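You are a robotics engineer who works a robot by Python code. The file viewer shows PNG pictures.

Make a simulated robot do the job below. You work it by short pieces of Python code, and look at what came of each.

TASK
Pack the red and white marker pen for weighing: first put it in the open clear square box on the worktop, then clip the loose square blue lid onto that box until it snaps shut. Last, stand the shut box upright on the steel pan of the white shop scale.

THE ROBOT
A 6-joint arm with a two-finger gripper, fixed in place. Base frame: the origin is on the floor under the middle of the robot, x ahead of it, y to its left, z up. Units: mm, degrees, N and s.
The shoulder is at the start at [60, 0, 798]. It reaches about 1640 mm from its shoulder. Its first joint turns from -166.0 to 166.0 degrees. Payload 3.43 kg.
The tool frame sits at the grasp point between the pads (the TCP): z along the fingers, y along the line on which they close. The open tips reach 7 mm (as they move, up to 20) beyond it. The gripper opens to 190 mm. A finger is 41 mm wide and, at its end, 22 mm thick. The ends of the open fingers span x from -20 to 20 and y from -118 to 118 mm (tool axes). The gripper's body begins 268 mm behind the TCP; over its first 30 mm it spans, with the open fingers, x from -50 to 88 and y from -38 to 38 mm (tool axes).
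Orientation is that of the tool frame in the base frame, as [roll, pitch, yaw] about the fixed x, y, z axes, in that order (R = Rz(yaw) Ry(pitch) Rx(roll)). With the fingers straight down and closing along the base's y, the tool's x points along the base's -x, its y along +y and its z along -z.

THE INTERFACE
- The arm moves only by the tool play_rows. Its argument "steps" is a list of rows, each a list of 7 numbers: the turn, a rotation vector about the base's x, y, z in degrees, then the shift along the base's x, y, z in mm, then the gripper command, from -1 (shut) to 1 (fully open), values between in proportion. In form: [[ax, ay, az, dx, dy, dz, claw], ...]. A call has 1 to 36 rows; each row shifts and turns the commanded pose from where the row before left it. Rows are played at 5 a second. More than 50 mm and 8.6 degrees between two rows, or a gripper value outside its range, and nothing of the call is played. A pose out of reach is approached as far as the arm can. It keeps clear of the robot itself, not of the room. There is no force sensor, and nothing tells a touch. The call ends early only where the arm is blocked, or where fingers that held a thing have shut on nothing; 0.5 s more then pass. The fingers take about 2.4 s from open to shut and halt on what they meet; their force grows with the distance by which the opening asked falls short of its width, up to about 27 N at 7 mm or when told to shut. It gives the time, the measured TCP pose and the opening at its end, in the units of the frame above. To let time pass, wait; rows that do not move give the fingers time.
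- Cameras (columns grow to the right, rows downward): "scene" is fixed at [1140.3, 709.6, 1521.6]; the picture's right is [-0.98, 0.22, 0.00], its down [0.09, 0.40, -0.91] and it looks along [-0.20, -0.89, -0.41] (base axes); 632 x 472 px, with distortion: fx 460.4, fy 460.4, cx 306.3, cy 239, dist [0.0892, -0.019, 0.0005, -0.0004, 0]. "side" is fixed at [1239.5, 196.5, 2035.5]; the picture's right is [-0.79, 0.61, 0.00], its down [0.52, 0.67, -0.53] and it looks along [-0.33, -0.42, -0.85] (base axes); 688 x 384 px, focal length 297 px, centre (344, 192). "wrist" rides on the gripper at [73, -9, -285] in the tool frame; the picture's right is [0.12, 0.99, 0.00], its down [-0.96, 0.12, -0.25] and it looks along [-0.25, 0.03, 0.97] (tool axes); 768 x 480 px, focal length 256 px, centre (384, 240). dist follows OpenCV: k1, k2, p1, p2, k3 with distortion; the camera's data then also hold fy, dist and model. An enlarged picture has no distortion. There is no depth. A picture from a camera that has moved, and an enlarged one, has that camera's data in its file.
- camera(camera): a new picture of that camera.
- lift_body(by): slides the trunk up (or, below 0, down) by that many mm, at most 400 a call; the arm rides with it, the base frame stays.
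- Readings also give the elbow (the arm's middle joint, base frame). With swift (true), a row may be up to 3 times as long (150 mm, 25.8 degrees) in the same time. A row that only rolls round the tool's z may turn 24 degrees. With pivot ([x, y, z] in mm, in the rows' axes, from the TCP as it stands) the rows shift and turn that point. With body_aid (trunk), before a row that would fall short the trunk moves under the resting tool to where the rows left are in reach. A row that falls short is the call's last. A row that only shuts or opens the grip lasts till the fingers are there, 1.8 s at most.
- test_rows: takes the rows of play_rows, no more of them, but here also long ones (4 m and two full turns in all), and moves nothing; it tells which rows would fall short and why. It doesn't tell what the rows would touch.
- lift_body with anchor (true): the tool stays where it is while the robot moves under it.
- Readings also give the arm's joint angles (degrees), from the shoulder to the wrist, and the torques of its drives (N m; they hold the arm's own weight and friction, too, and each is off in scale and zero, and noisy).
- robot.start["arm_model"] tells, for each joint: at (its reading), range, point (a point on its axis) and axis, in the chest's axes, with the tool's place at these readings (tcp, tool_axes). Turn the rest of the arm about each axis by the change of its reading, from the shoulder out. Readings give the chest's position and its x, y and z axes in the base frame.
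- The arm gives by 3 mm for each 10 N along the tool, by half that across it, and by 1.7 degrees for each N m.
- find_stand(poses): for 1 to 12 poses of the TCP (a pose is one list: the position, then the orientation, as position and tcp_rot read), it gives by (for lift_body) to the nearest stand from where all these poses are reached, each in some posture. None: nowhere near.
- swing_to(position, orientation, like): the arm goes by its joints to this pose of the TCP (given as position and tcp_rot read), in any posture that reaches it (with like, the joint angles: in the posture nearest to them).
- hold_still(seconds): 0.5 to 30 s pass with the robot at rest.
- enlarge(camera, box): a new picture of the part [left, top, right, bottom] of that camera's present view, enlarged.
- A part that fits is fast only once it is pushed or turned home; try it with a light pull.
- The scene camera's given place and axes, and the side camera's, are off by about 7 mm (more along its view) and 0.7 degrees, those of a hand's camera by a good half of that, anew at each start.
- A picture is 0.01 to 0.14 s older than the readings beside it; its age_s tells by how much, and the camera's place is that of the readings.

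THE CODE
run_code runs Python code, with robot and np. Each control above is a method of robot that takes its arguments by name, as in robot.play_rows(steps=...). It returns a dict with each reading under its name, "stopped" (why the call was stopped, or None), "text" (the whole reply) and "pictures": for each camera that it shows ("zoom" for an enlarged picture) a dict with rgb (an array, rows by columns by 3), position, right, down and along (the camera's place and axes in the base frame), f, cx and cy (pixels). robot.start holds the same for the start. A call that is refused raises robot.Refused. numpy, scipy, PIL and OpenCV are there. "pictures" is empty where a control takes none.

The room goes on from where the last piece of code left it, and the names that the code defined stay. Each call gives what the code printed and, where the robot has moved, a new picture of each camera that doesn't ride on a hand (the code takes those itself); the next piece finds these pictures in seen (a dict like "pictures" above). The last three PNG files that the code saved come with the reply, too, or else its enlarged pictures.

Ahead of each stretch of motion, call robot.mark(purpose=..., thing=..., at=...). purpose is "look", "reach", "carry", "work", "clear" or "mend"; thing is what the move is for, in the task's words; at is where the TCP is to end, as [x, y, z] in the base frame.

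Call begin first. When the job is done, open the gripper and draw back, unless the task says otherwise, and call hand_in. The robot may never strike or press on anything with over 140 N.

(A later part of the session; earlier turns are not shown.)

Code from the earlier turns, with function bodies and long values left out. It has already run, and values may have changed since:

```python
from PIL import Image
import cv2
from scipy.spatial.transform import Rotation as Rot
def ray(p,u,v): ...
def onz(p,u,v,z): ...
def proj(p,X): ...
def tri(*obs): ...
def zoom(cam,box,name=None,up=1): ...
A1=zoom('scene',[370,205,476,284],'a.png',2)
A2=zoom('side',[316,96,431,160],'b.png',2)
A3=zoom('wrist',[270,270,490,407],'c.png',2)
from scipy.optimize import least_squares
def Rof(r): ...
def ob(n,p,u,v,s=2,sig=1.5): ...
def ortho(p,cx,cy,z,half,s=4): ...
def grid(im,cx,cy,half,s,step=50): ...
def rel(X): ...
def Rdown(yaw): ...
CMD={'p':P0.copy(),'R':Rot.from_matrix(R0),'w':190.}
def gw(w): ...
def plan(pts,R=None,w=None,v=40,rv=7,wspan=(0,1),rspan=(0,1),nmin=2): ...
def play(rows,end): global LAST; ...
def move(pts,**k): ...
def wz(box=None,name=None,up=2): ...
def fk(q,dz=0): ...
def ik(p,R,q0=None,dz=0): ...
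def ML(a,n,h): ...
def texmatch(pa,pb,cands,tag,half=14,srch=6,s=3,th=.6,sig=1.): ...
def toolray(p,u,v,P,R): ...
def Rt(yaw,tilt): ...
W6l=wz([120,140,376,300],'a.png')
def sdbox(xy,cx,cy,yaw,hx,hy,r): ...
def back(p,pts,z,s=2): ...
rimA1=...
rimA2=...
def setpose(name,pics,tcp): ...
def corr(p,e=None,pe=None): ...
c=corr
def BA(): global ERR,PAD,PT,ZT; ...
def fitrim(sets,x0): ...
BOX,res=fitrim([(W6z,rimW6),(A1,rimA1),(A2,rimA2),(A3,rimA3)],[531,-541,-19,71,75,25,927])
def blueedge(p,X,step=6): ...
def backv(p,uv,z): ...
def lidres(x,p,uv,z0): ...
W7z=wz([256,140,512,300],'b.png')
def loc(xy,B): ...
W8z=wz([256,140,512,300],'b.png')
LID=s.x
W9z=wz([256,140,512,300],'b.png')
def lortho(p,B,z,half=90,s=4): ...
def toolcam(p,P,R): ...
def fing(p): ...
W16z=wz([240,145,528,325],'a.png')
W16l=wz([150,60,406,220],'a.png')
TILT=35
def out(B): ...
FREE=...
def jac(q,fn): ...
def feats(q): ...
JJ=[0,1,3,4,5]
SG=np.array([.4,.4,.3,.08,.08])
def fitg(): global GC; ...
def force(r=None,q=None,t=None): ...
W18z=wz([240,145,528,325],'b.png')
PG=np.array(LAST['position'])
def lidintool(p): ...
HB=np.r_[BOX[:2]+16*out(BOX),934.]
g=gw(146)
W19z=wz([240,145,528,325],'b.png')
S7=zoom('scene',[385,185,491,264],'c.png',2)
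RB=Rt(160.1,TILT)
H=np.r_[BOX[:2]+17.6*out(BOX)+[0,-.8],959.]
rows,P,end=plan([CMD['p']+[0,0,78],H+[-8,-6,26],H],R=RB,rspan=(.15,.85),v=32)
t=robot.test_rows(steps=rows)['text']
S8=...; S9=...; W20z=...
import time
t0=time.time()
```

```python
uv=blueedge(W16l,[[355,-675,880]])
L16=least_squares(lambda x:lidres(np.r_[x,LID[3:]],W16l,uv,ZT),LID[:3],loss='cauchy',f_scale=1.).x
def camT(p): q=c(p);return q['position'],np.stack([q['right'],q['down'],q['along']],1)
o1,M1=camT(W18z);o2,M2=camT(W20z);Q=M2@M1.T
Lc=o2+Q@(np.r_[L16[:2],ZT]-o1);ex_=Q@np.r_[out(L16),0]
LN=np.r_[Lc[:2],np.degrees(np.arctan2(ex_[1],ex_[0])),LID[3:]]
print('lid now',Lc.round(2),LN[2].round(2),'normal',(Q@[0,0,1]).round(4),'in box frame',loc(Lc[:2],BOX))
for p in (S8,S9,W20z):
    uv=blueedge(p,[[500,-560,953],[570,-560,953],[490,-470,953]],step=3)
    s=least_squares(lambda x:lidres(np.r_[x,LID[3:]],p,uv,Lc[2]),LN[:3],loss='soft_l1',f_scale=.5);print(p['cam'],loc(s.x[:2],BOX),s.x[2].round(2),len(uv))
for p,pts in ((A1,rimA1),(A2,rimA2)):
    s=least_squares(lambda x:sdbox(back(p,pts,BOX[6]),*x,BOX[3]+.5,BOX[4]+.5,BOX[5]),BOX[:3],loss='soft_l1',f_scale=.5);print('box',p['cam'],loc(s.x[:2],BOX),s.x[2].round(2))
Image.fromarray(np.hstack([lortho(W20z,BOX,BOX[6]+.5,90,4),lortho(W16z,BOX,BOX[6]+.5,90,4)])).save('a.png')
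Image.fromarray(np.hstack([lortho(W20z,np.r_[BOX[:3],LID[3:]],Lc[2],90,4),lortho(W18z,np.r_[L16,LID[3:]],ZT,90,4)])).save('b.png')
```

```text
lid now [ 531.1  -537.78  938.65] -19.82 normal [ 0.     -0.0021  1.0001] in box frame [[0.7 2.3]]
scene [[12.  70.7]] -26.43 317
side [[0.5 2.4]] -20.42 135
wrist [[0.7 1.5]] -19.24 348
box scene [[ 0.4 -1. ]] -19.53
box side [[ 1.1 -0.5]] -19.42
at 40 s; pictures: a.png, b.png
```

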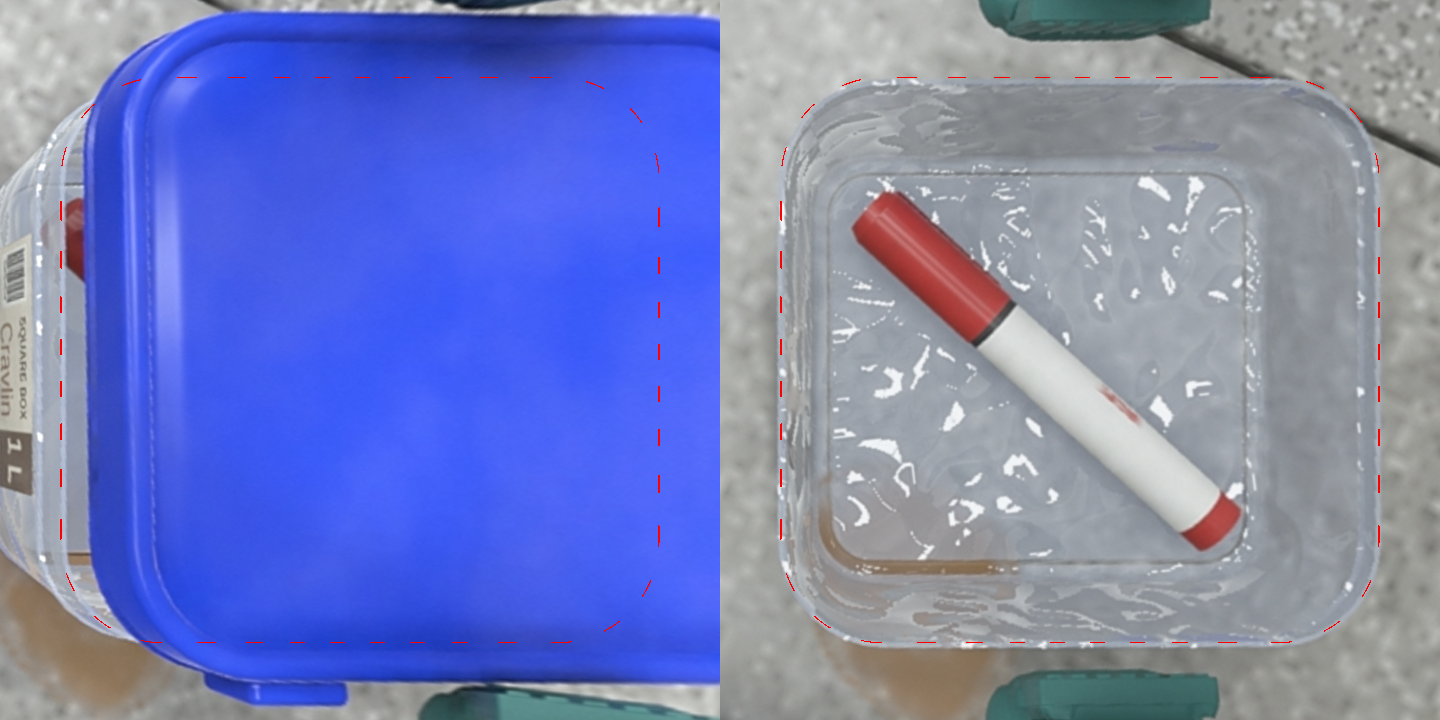

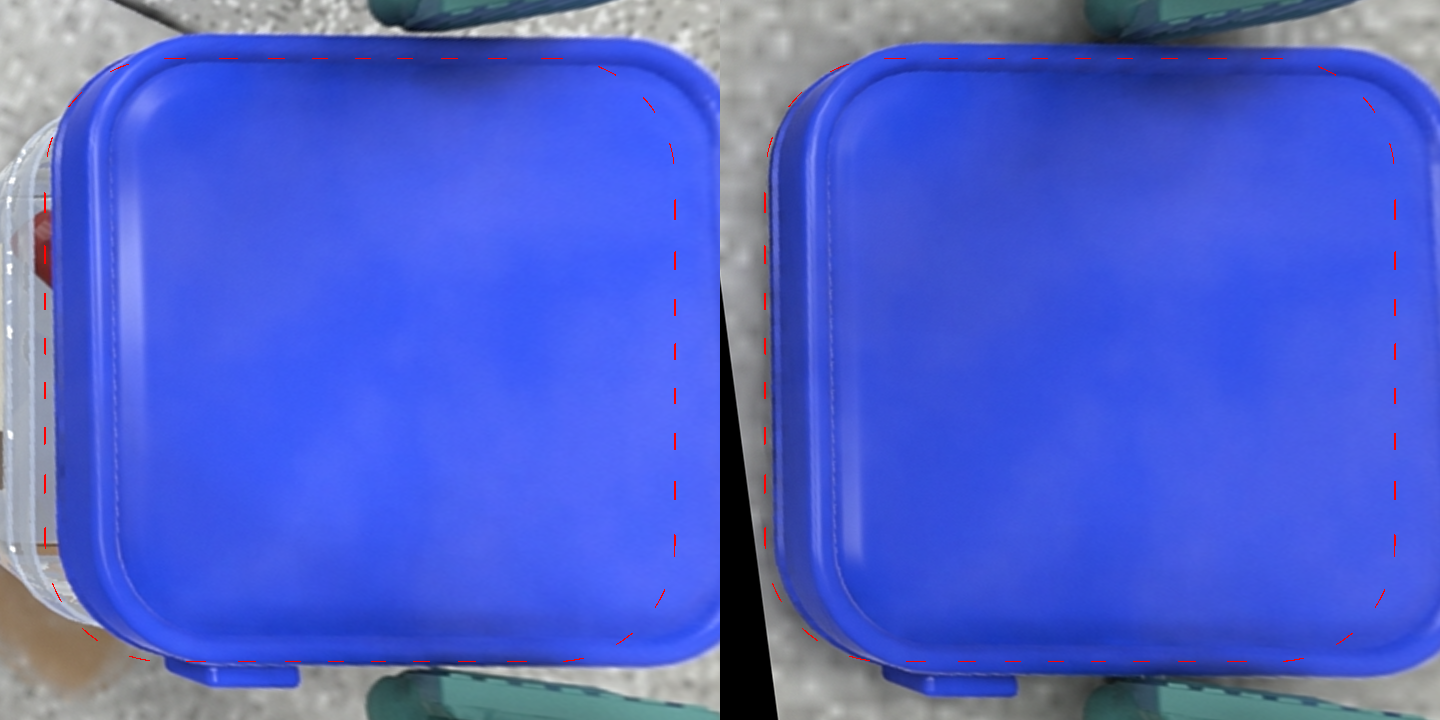

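```python
def bl(dx,dy,dz): o=out(BOX);return np.array([dx*o[0]-dy*o[1],dx*o[1]+dy*o[0],dz])
def step(ds,w=None):
    w=CMD['w'] if w is None else w
    r=play([[0,0,0,*map(float,d),gw(w)] for d in ds],dict(p=CMD['p']+np.sum(ds,0),w=w));print(' F',force());return r
def lidnow(p):
    o2,M2=camT(p);Q=M2@M1.T;Lc=o2+Q@(np.r_[L16[:2],ZT]-o1);e=Q@np.r_[out(L16),0]
    print('lid (rigid) in box frame',loc(Lc[:2],BOX),'z',Lc[2].round(1),'yaw',np.degrees(np.arctan2(e[1],e[0])).round(2));return Lc
step([bl(-.4,-1.8,-5),bl(-.2,-.6,-4.5)])
W21z=wz([224,110,544,310],'a.png');Lc=lidnow(W21z)
S8=zoom('scene',[360,195,466,274],'b.png',2);S8['cam']='scene'
S9=zoom('side',[310,100,425,164],'c.png',2);S9['cam']='side'
uv=blueedge(S9,[[500,-560,943],[570,-560,943],[490,-470,943]],step=3)
s=least_squares(lambda x:lidres(np.r_[x,LID[3:]],S9,uv,Lc[2]),LN[:3],loss='soft_l1',f_scale=.5);print('side',loc(s.x[:2],BOX),s.x[2].round(2),len(uv))
```

```text
2 rows; stopped None t 40.3 pos [544.3, -545.3, 949.8] cmd [ 544.9 -548.6  949.5] rot [179.4, 35.0, 160.0] cmd [180.   35.  160.1] w 151.3 
 q [60.9, 1.7, 0.0, 118.2, 37.3, 38.8, -66.0] tq [-1.59, -19.07, 0.49, -20.85, 0.75, -0.58, 0.36]
 F (array([ 1. , -0.5, -1.1]), array([-0.42, -0.89, -0.49, -0.14,  0.08]))
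lid (rigid) in box frame [[-0.  -2.4]] z 929.3 yaw -19.83
side [[-0.6 -1.6]] -20.35 137
at 40 s; pictures: scene, side, a.png, b.png, c.png
```

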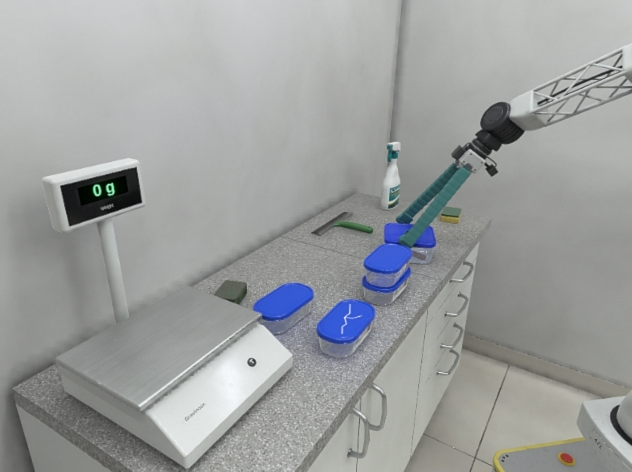

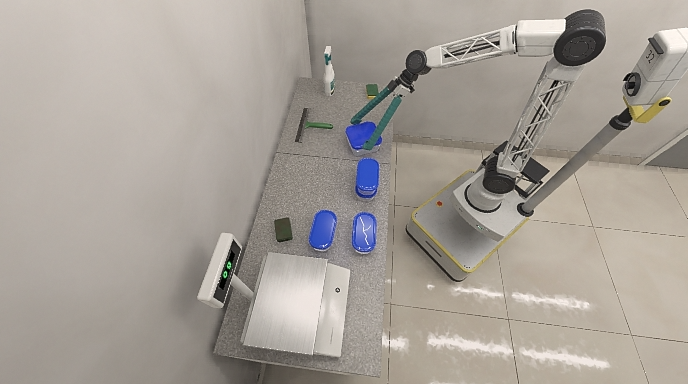

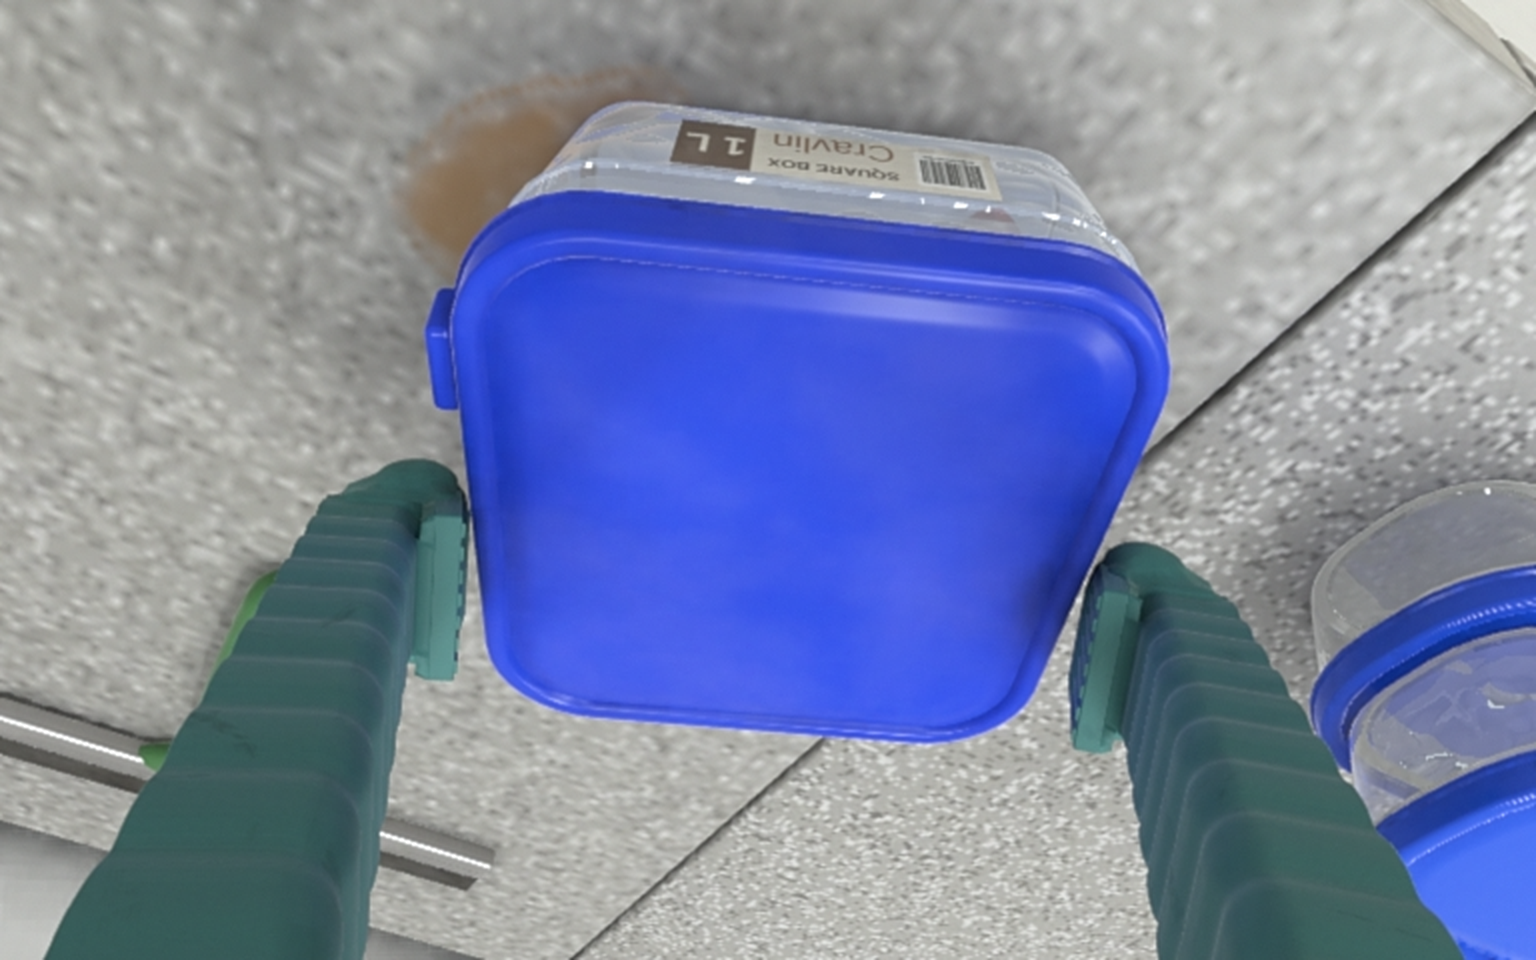

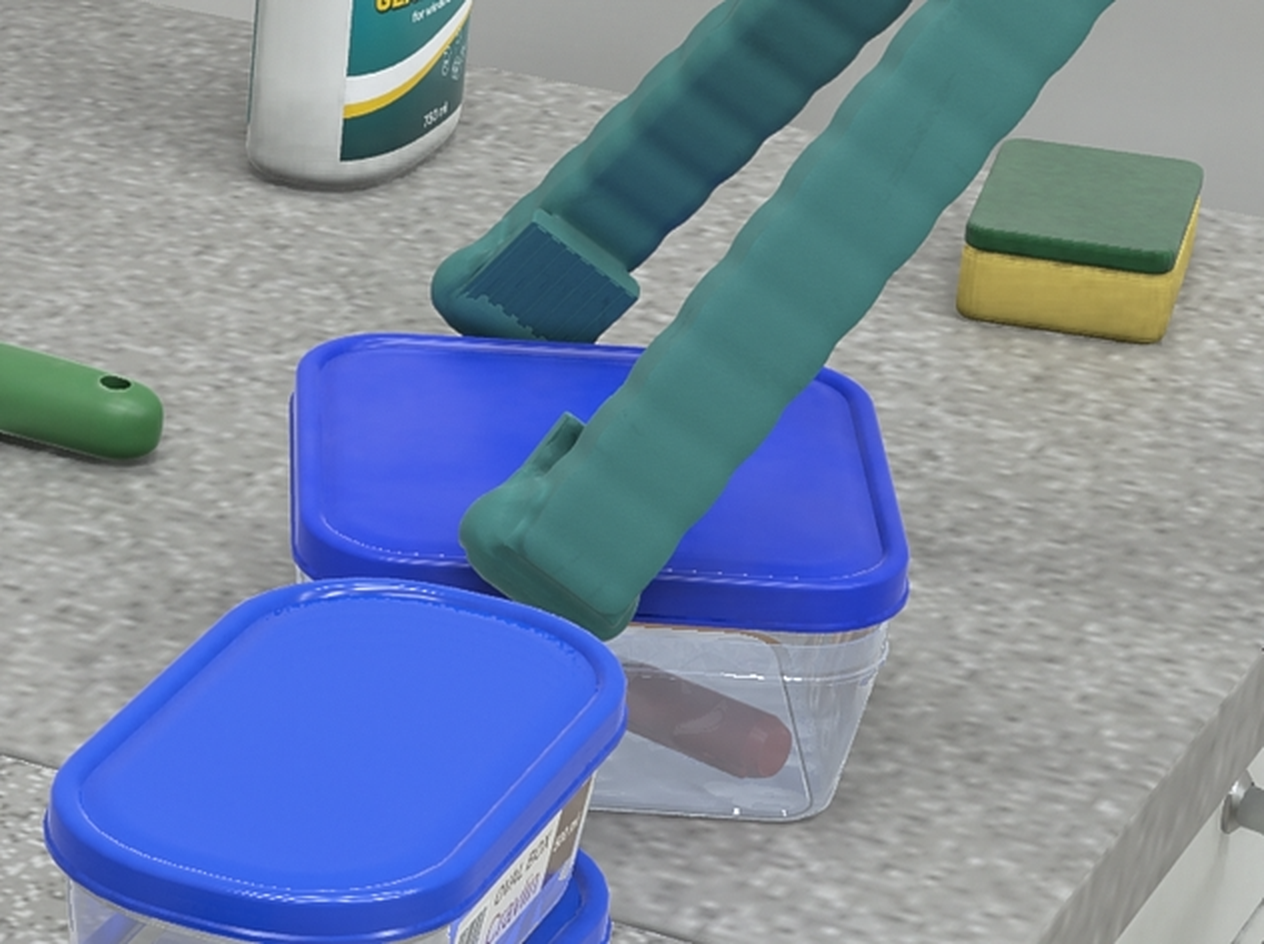

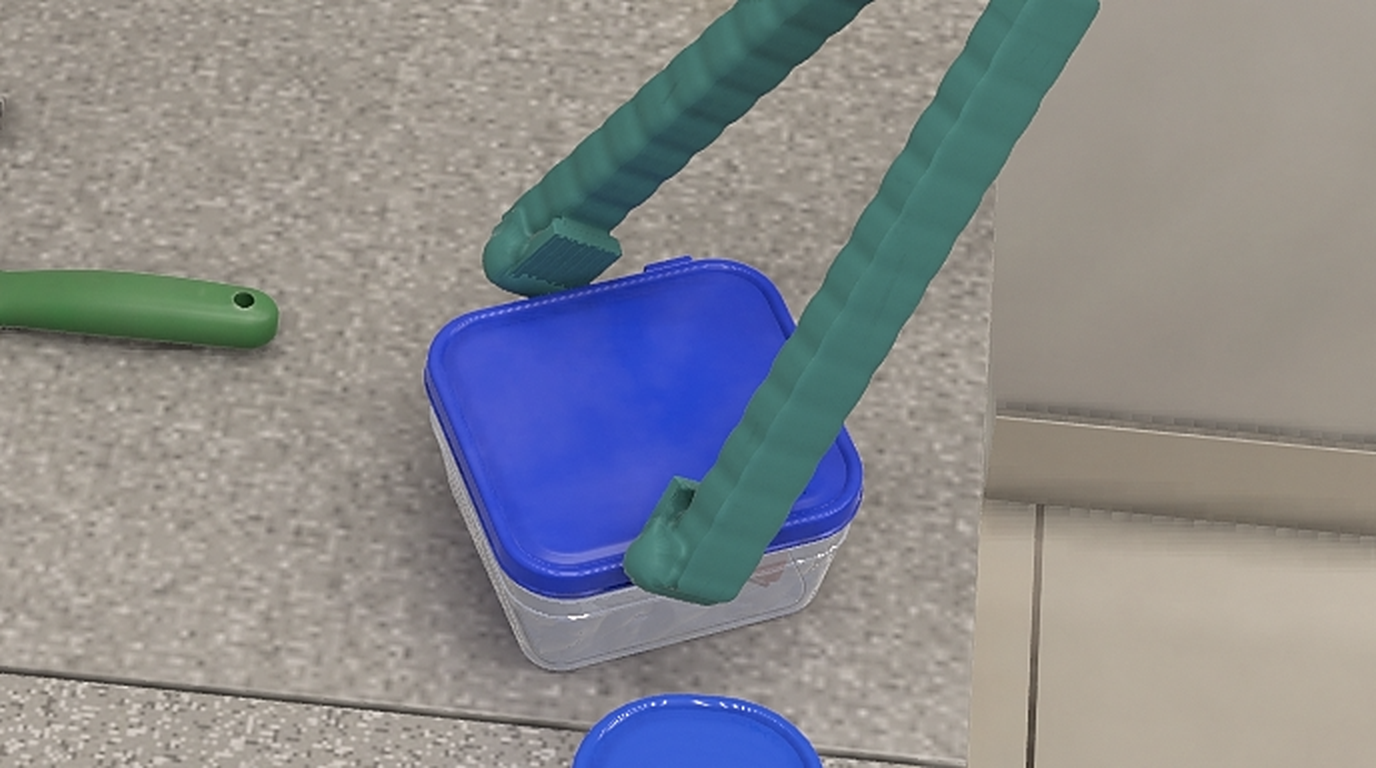

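```python
ax=CMD['R'].apply([1,0,0])*.3
ds=[bl(0,1.0,-2),bl(0,0,-3.5),bl(0,0,-3.5)]
rows=[[*map(float,ax if i==0 else ax*0),*map(float,d),gw(146)] for i,d in enumerate(ds)]
play(rows,dict(p=CMD['p']+np.sum(ds,0),R=Rot.from_rotvec(np.radians(ax))*CMD['R']));print(force())
def look():
    global Wz,Lc,S8,S9,Wl
    Wz=wz([224,110,544,310],'a.png');Lc=lidnow(Wz);Wl=wz([240,145,528,325]);print('in tool',lidintool(Wl))
    S8=zoom('scene',[360,195,466,274],'b.png',2);S8['cam']='scene'
    S9=zoom('side',[310,100,425,164],'c.png',2);S9['cam']='side'
look()
```

```text
3 rows; stopped None t 41.3 pos [545.0, -548.0, 945.1] cmd [ 545.2 -547.6  940.5] rot [179.1, 35.0, 159.8] cmd [-179.7   35.   160.1] w 151.3 
 q [61.1, 2.0, 0.0, 118.5, 38.1, 38.7, -67.0] tq [-0.95, -15.88, 0.23, -17.24, -0.35, -1.08, 0.24]
(array([2. , 1.8, 4.7]), array([ 0.22,  2.55,  3.04, -1.25, -0.45]))
lid (rigid) in box frame [[ 0.1 -1.8]] z 924.8 yaw -19.71
in tool (array([ 16.  ,   1.7 , -21.5 ,   2.31,  -1.07,  -0.31]), 386, np.float64(0.16))
at 41 s; pictures: scene, side, a.png, b.png, c.png
```

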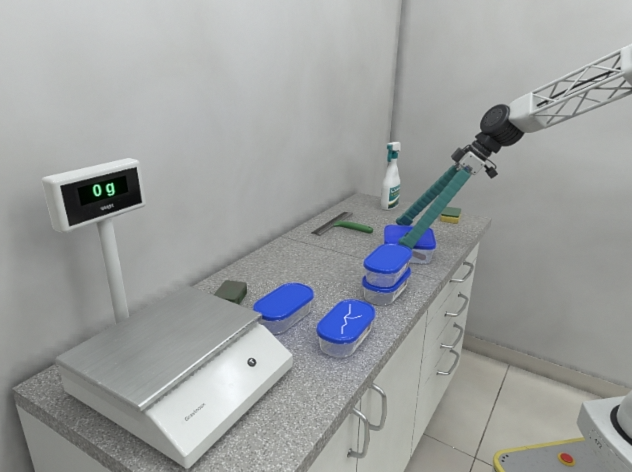

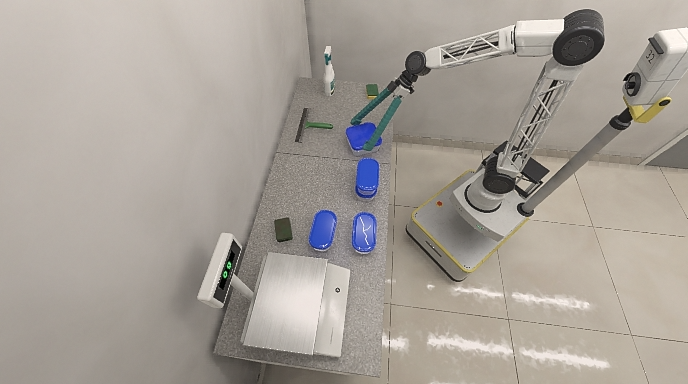

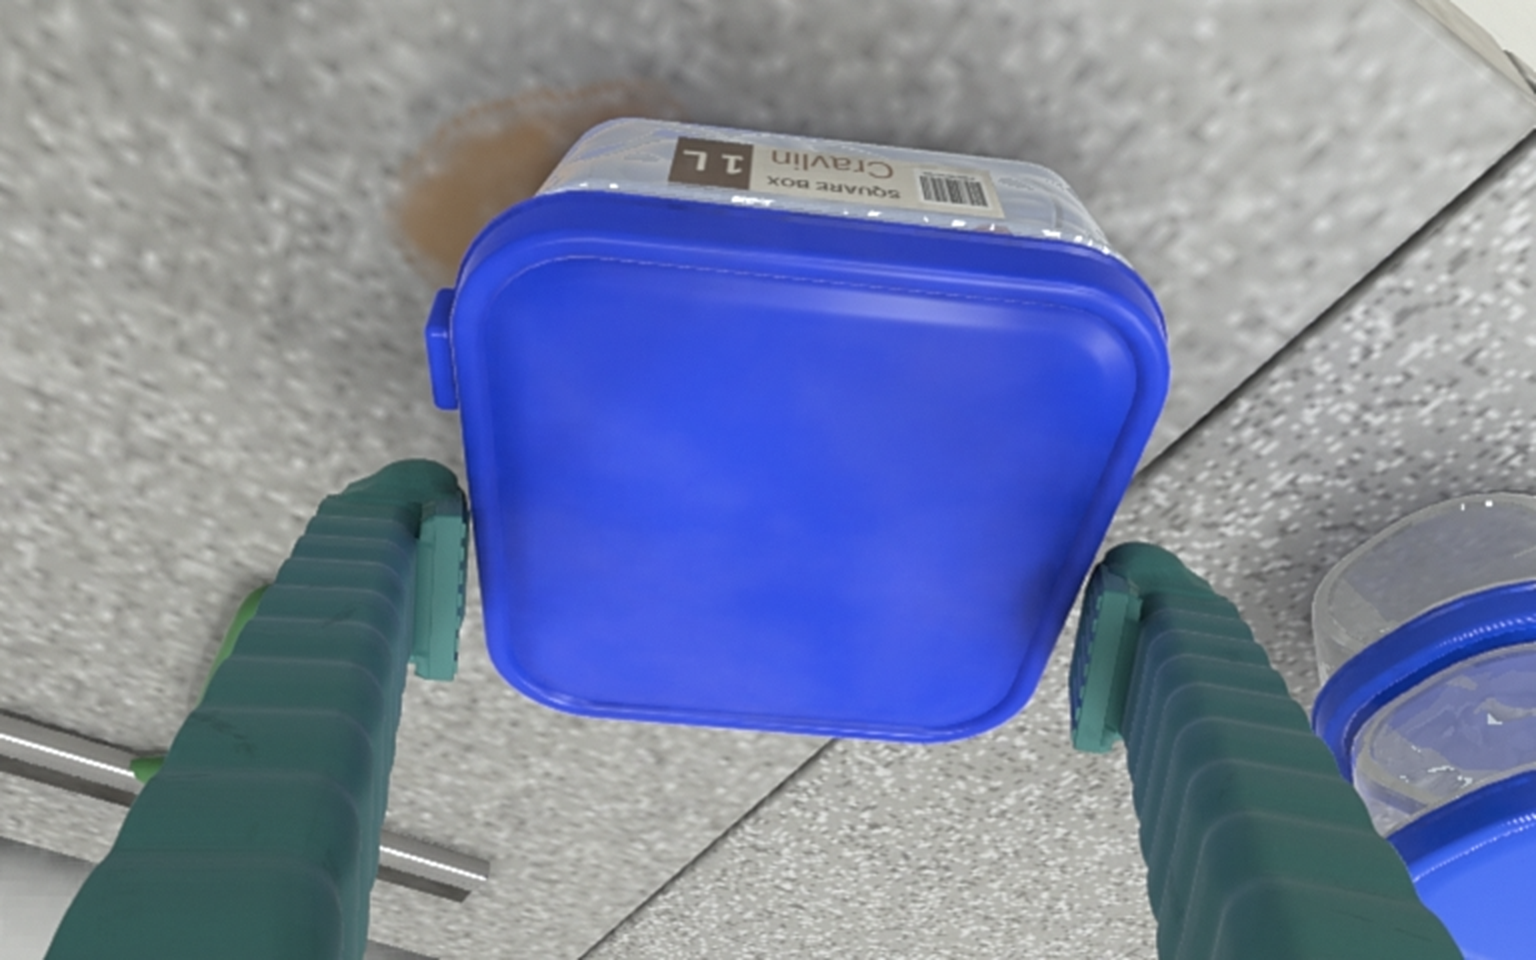

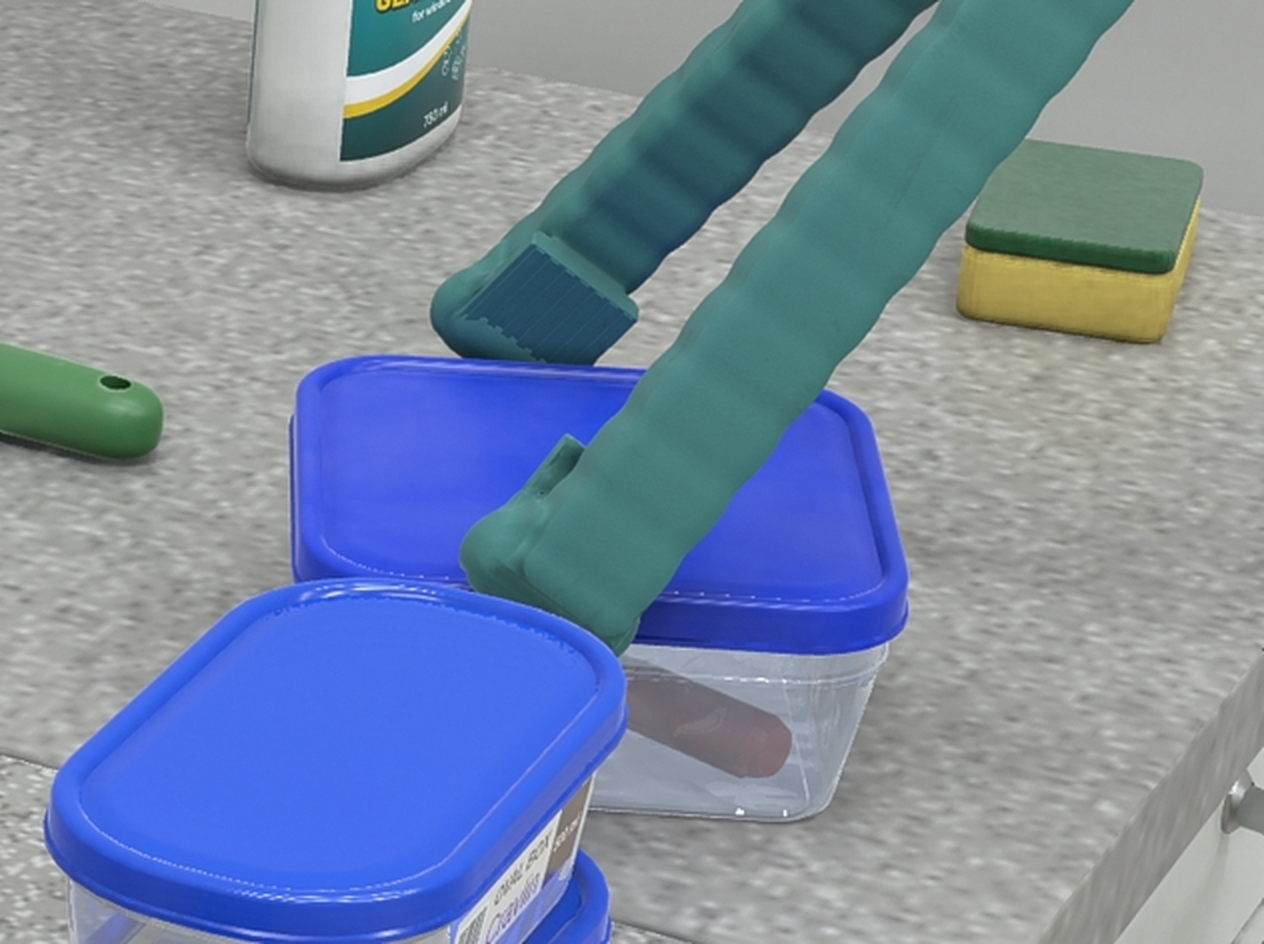

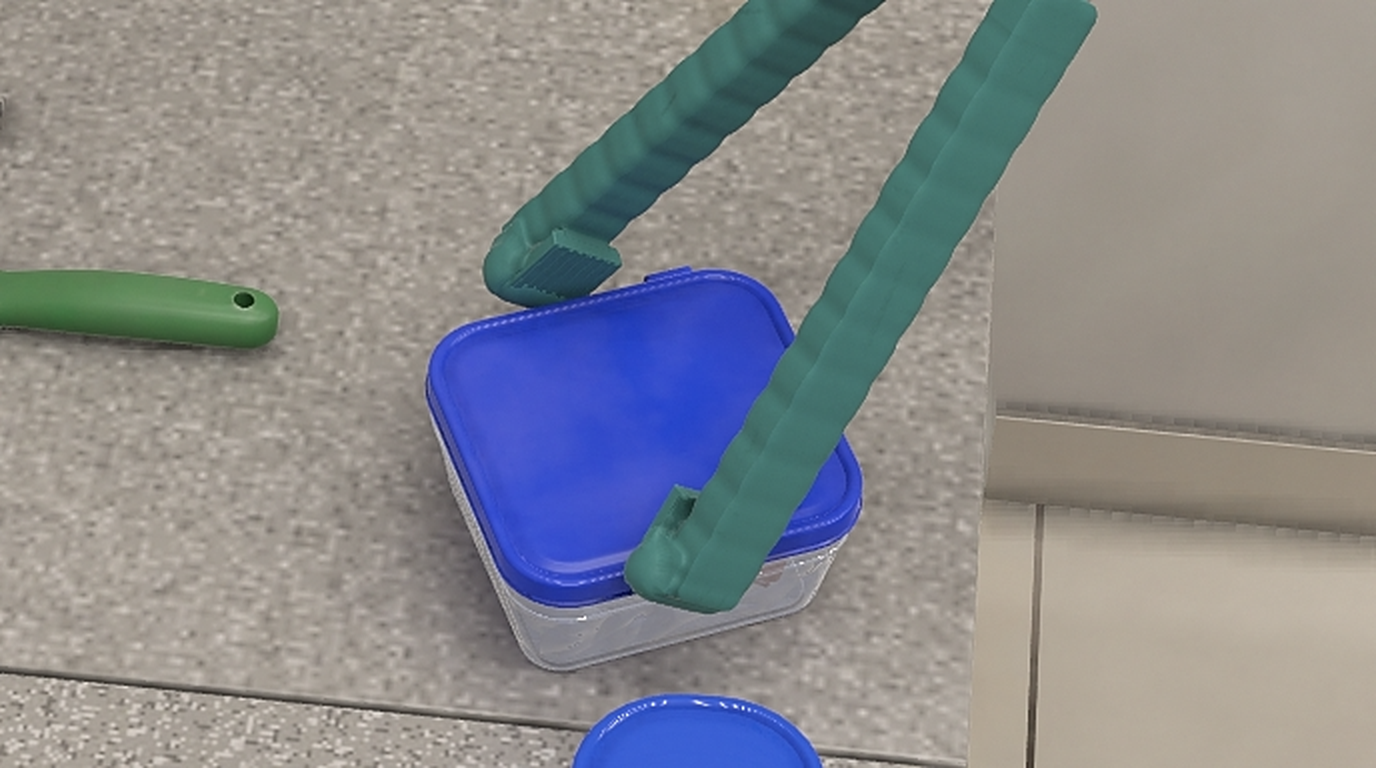

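```python
def wrench(r=None):
    r=r or LAST;q=r['joint angles'];t=r['joint torques'];d=force(r)[1]
    p,Rm,_=fk(q);cols=[]
    for off in (bl(-17,75,-15),bl(-17,-75,-15)):
        l=Rm.T@off;cols.append(jac(q,lambda q:(lambda a:a[0]+a[1]@l)(fk(q))).T[JJ][:,2])
    A=np.stack(cols,1);x=np.linalg.lstsq(A/SG[:,None],-d/SG,rcond=None)[0]
    return 'Fz +y,-y',x.round(1),'res',(A@x+d).round(2)
print(wrench())
uv=blueedge(S9,[[500,-560,939],[570,-560,939],[490,-470,939]],step=3)
s=least_squares(lambda x:lidres(np.r_[x,LID[3:]],S9,uv,Lc[2]),LN[:3],loss='soft_l1',f_scale=.5);print('side',loc(s.x[:2],BOX),s.x[2].round(2),len(uv))
def texshift(pa,pb,pts,half=10,srch=4,s=3):
    o=[]
    for x,y in pts:
        a=ortho(pa,x,y,ZT,half,s);b=ortho(pb,x,y,ZT,half+srch,s)
        g=lambda im:(lambda f:cv2.GaussianBlur(f,(0,0),1.5)-cv2.GaussianBlur(f,(0,0),10))(im.astype(np.float32).mean(2))
        m=cv2.matchTemplate(g(b),g(a),cv2.TM_CCOEFF_NORMED);_,mx,_,(u,v)=cv2.minMaxLoc(m)
        o.append((round(mx,2),*loc(BOX[:2]+[u/s-srch,-(v/s-srch)],BOX)[0].tolist()))
    return o
pts=[(480,-420),(520,-400),(570,-455),(440,-660),(650,-580),(690,-520),(420,-520)]
for p in (W20z,W21z,Wz): print(texshift(W16z,p,pts))
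q=wz([300,115,490,205],'a.png')
```

```text
('Fz +y,-y', array([ 9.4, -4.4]), 'res', array([ 0.22, -0.31,  0.54,  0.07, -0.08]))
side [[-0.7 -0.5]] -20.13 134
[(0.6, 0.7, -0.1), (0.92, -0.4, 0.2), (0.62, 2.9, 3.9), (0.25, -0.8, -4.6), (0.21, -0.8, 1.1), (0.09, 4.3, -0.2), (0.0, -5.1, 2.4)]
[(0.96, 0.1, -0.3), (0.92, 0.1, -0.3), (0.79, 2.3, -3.4), (0.26, -2.6, 3.3), (0.29, -1.5, -4.8), (0.14, -5.1, 2.4), (0.0, -5.1, 2.4)]
[(0.97, 1.3, 0.5), (0.91, 1.3, 0.5), (0.79, -1.4, -4.0), (0.27, -1.7, 3.6), (0.32, -3.2, -2.9), (0.17, -4.2, 2.7), (-0.0, 5.1, -2.4)]
at 41 s; pictures: a.png
```

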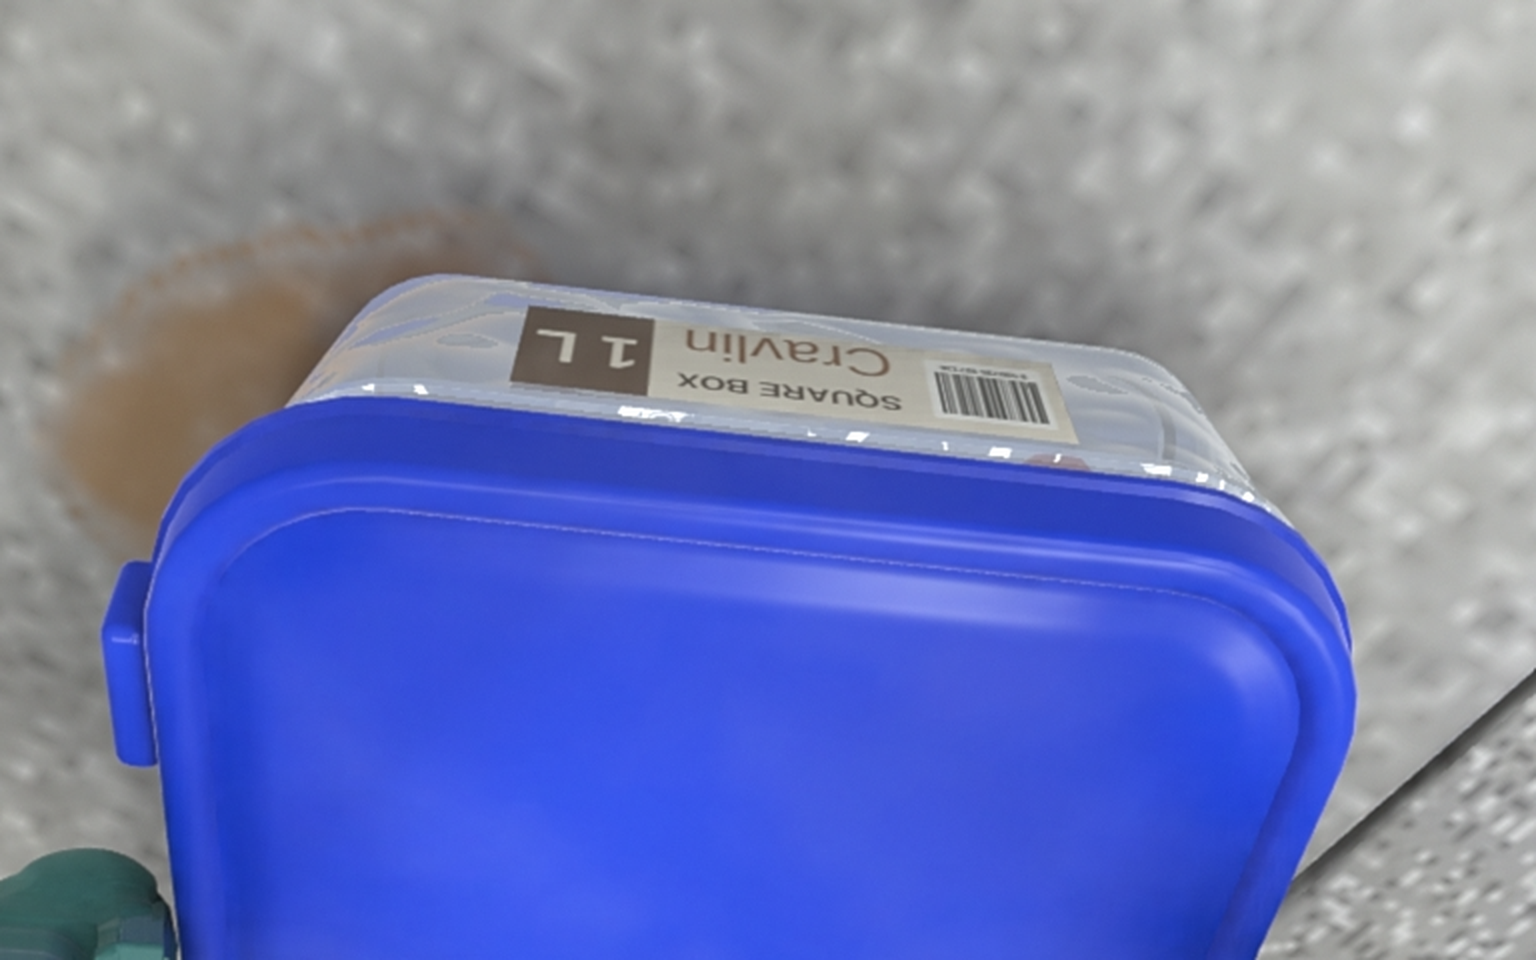

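```python
def fitfixed(z0):
    u8=blueedge(S8,[[500,-560,z0+14],[570,-560,z0+14],[490,-470,z0+14]],step=3);u8=u8[(u8[:,1]<285)|(u8[:,0]>322)]
    u9=blueedge(S9,[[500,-560,z0+14],[570,-560,z0+14],[490,-470,z0+14]],step=3)
    s=least_squares(lambda x:np.r_[lidres(np.r_[x[:3],LID[3:]],S8,u8,x[3])*.6,lidres(np.r_[x[:3],LID[3:]],S9,u9,x[3])],np.r_[LN[:3],z0],loss='soft_l1',f_scale=.5)
    print('fixed cams',loc(s.x[:2],BOX),s.x[2:].round(2));return s.x
x=fitfixed(924)
u1=blueedge(A1,[[352,-681,880]],3);u2=blueedge(A2,[[352,-681,880]],3);u3=blueedge(W8z,[[352,-681,880]],3)
s=least_squares(lambda x:np.r_[lidres(np.r_[x[:3],LID[3:]],A1,u1,x[3])*.6,lidres(np.r_[x[:3],LID[3:]],A2,u2,x[3])],[352,-678,-45,ZT],loss='soft_l1',f_scale=.5).x
s2=least_squares(lambda x:lidres(np.r_[x[:3],LID[3:]],W8z,u3,ZT),[352,-678,-45],loss='soft_l1',f_scale=.5).x
print('bias on table',loc(BOX[:2]+s[:2]-s2[:2],BOX),s[2]-s2[2],s[3]-ZT)
LB=np.r_[BOX[:3],LID[3:]]
Image.fromarray(np.hstack([lortho(A1,BOX,BOX[6],90,4),lortho(S8,LB,BOX[6],90,4)])).save('a.png')
Image.fromarray(np.hstack([lortho(A2,BOX,BOX[6],90,4),lortho(S9,LB,BOX[6],90,4)])).save('b.png')
Image.fromarray(lortho(W8z,np.r_[s2,LID[3:]],ZT+11,90,5)).save('c.png')
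```

```text
fixed cams [[-1.3 -1.9]] [-19.93 923.16]
bias on table [[-0.4  0.4]] -0.19472549751784385 -0.08097336786181586
at 41 s; pictures: a.png, b.png, c.png
```

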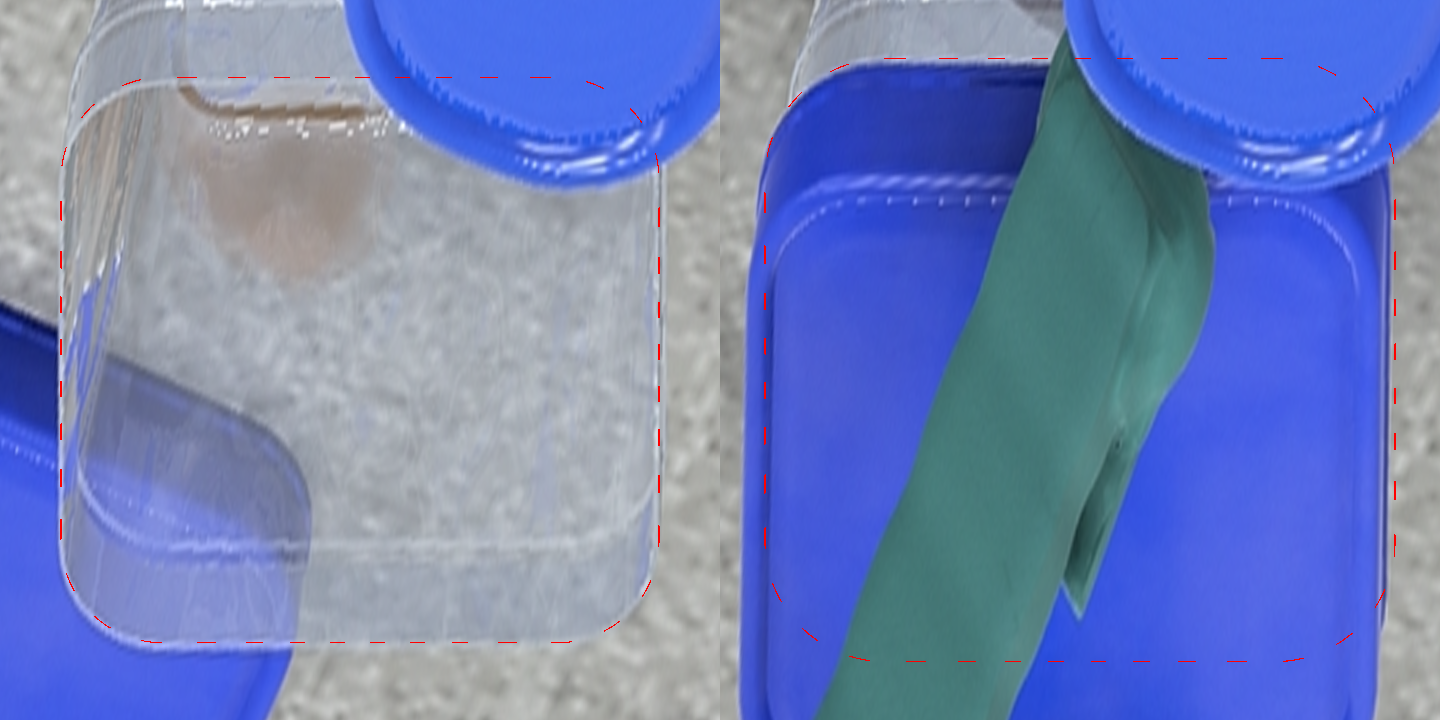

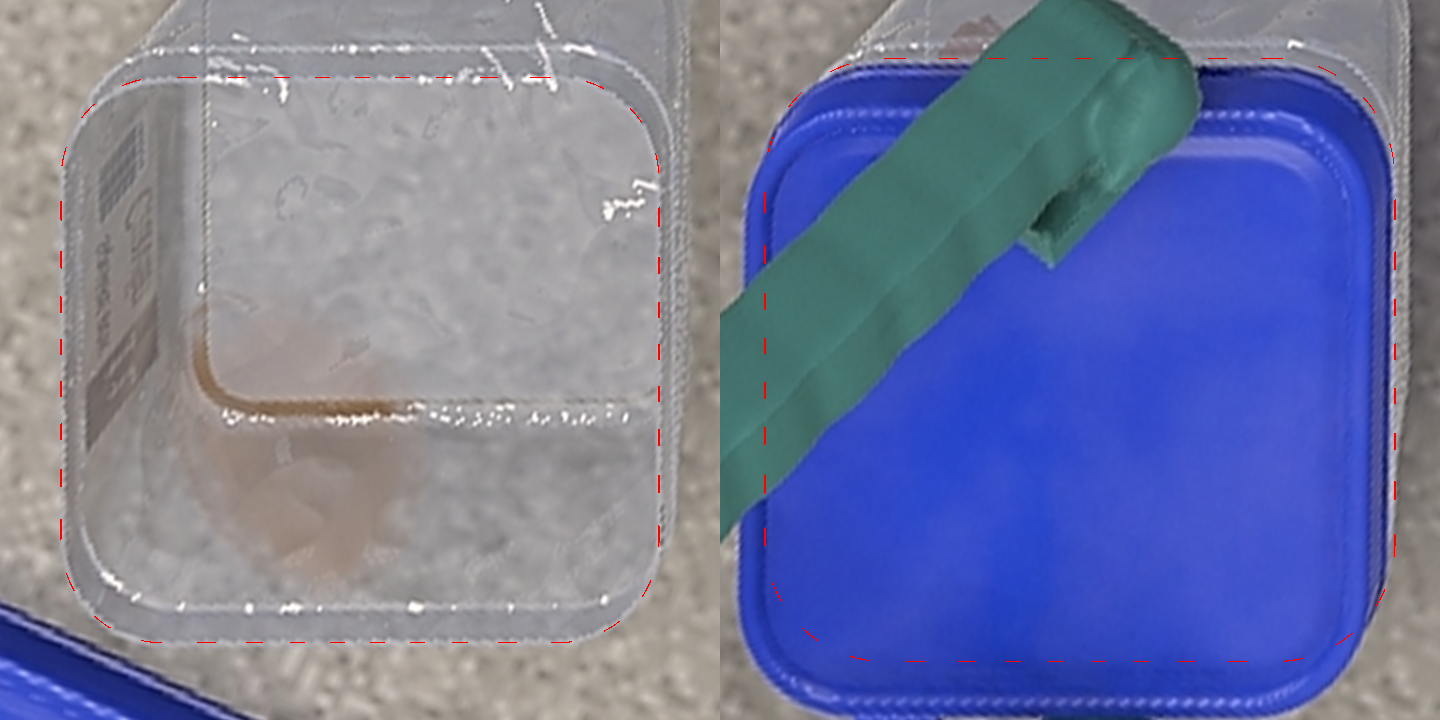

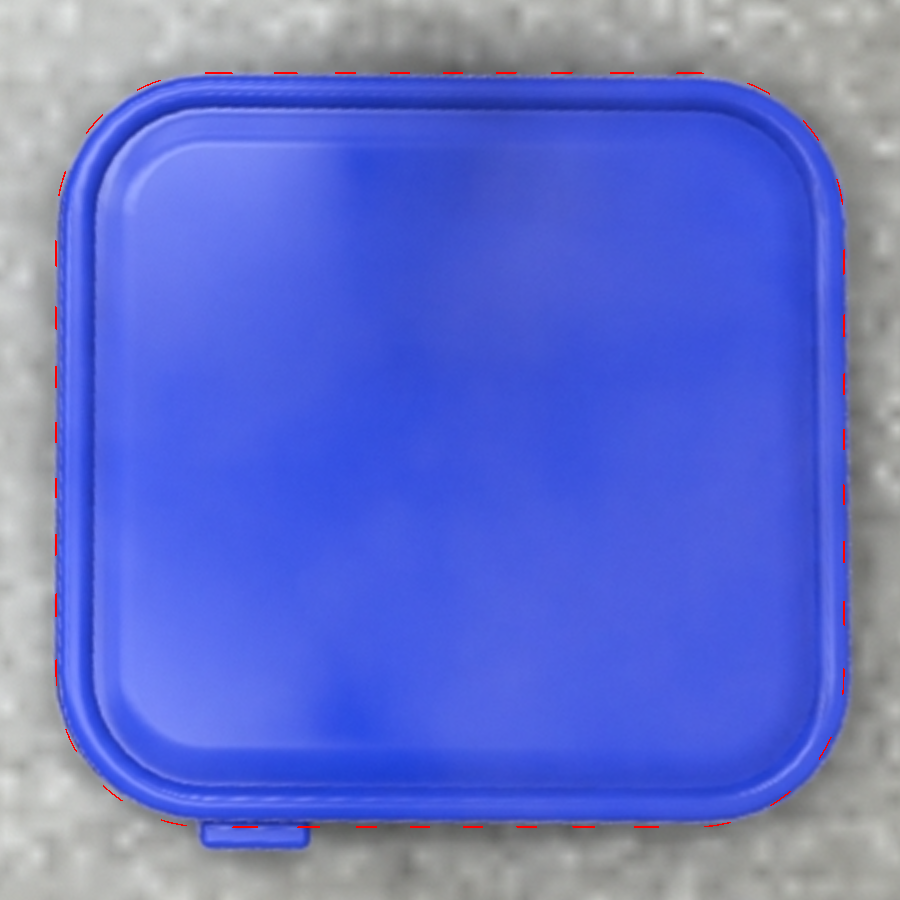

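```python
def lres(shape,q,uv,pos,Q):
    # q: corrected camera; lid frame pos,Q
    d=((uv[:,:1]-q['cx'])*q['right']+(uv[:,1:]-q['cy'])*q['down'])/q['f']+q['along'];d=d@Q;o=Q.T@(q['position']-pos)
    hx,hy,r,h,d1,rt=shape
    prof=[(0,0.),(1.2,0.)]+[(h-rt+rt*np.sin(a),d1+rt*(1-np.cos(a))) for a in np.radians([0,22,45,68,90])]
    return np.min([sdbox((o+d*((z-o[2])/d[:,2:]))[:,:2],0,0,0,hx,hy,r)+i for z,i in prof],0)
def QQ(a): return Rot.from_euler('xyz',a,degrees=True).as_matrix()
W9z.pop('pose',None)
sets=[(c(p),blueedge(p,[[352,-681,880]],4)) for p in (W8z,W6l,W9z,A3,A2,A1)]
sets2=[(c(p),blueedge(p,[[359,-670,880]],4)) for p in (W16l,W18z)]
def f(x):
    return np.concatenate([lres(x[:6],q,uv,x[6:9],QQ(x[9:12])) for q,uv in sets]+[lres(x[:6],q,uv,np.r_[x[12:14],x[8]],QQ(np.r_[x[9:11],x[14]])) for q,uv in sets2])
s=least_squares(f,[78.7,75.4,30,13,.7,2.5,352.5,-678.2,872,-2,0,-44.8,359,-670,-44.1],loss='cauchy',f_scale=.3)
SH=s.x[:6];print(s.x.round(2),np.median(np.abs(s.fun)))
def lidpose(views,x0):
    vs=[]
    for p in views:
        uv=blueedge(p,[np.array(x0[:3])+d for d in ([-30,-20,12],[40,-20,12],[-40,70,12])] if p['cam']!='wrist' else [np.array(x0[:3])+[0,0,12]],3)
        if p['cam']=='scene' and x0[0]<700: uv=uv[(uv[:,1]<285)|(uv[:,0]>322)]
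        vs.append((c(p),uv,{'wrist':1,'side':.7,'scene':.5}[p['cam']]))
    s=least_squares(lambda x:np.concatenate([w*lres(SH,q,uv,x[:3],QQ(x[3:])) for q,uv,w in vs]),x0,loss='soft_l1',f_scale=.3)
    s=least_squares(lambda x:np.concatenate([w*lres(SH,q,uv,x[:3],QQ(x[3:])) for q,uv,w in vs]),s.x,loss='cauchy',f_scale=.3)
    print([p['cam'] for p in views],'xy',loc(s.x[:2],BOX)[0],'z,roll,pitch,yaw',s.x[2:].round(2),'res',np.median(np.abs(s.fun)).round(2));return s.x
x0=[*BOX[:2],927,-2,0,-20]
for v in ([Wz],[S8,S9],[Wz,S8,S9]): LP=lidpose(v,x0)
lidpose([W21z],x0);lidpose([W20z],[*BOX[:2],942,-2,0,-20])
```

```text
[ 7.8740e+01  7.4580e+01  2.9710e+01  1.2650e+01  7.9000e-01  1.6400e+00
  3.5280e+02 -6.7848e+02  8.7299e+02 -2.2600e+00  7.0000e-02 -4.4950e+01
  3.5886e+02 -6.6991e+02 -4.4730e+01] 0.204514609752934
['wrist'] xy [-0.  -1.9] z,roll,pitch,yaw [ 9.2762e+02 -1.7900e+00 -1.9000e-01 -2.0300e+01] res 0.08
['scene', 'side'] xy [-1.  -1.2] z,roll,pitch,yaw [ 9.2682e+02 -1.8900e+00  1.7000e-01 -2.0460e+01] res 0.1
['wrist', 'scene', 'side'] xy [ 0.2 -1.7] z,roll,pitch,yaw [ 9.273e+02 -2.040e+00 -3.300e-01 -2.051e+01] res 0.25
['wrist'] xy [-0.1 -2.6] z,roll,pitch,yaw [ 9.3215e+02 -2.0500e+00 -1.2000e-01 -2.0430e+01] res 0.08
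['wrist'] xy [0.5 2.2] z,roll,pitch,yaw [ 9.4148e+02 -2.2700e+00 -1.6000e-01 -2.0390e+01] res 0.09
at 41 s; pictures: none, as the robot has not moved
```

```python
np.set_printoptions(suppress=True)
RL=Rot.from_rotvec(np.radians(2.2)*np.r_[out(BOX),0])*Rt(160.1+.55,TILT)
T=np.r_[BOX[:2],0]+bl(17.3,-1.6,946.)
rv=np.degrees((RL*CMD['R'].inv()).as_rotvec());d=T-CMD['p']
rows=[[*map(float,rv*a),*map(float,d*b),gw(146)] for a,b in ((.3,.7),(.45,.3),(.25,0))]
play(rows,dict(p=T,R=RL));print(force())
def look(z=926):
    global Wz,S8,S9,LP
    Wz=wz([224,110,544,310],'a.png')
    S8=zoom('scene',[360,195,466,274],'b.png',2);S8['cam']='scene'
    S9=zoom('side',[310,100,425,164],'c.png',2);S9['cam']='side'
    for v in ([S8,S9],[Wz]): LP=lidpose(v,[*BOX[:2],z,0,0,-20])
    print('tex',texshift(W16z,Wz,[(480,-420),(520,-400)]))
look(928)
```

```text
3 rows; stopped None t 42.1 pos [546.2, -546.7, 947.7] cmd [ 545.4 -547.1  946. ] rot [177.1, 35.1, 159.0] cmd [177.3  35.  159.1] w 151.3 
 q [62.0, 2.4, 0.0, 117.9, 39.6, 40.8, -68.2] tq [-1.13, -19.78, 0.53, -20.16, 0.91, -0.72, 0.4]
(array([ 0.7,  0.2, -0.6]), array([ 0.04, -0.94,  0.09, -0.06, -0.19]))
['scene', 'side'] xy [-0.3  0.8] z,roll,pitch,yaw [929.64  -0.19  -0.14 -19.98] res 0.11
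['wrist'] xy [0.9 0.1] z,roll,pitch,yaw [928.5   -0.09  -0.51 -19.82] res 0.07
tex [(0.96, 1.1, 0.0), (0.91, 0.7, -0.1)]
at 42 s; pictures: scene, side, a.png, b.png, c.png
```

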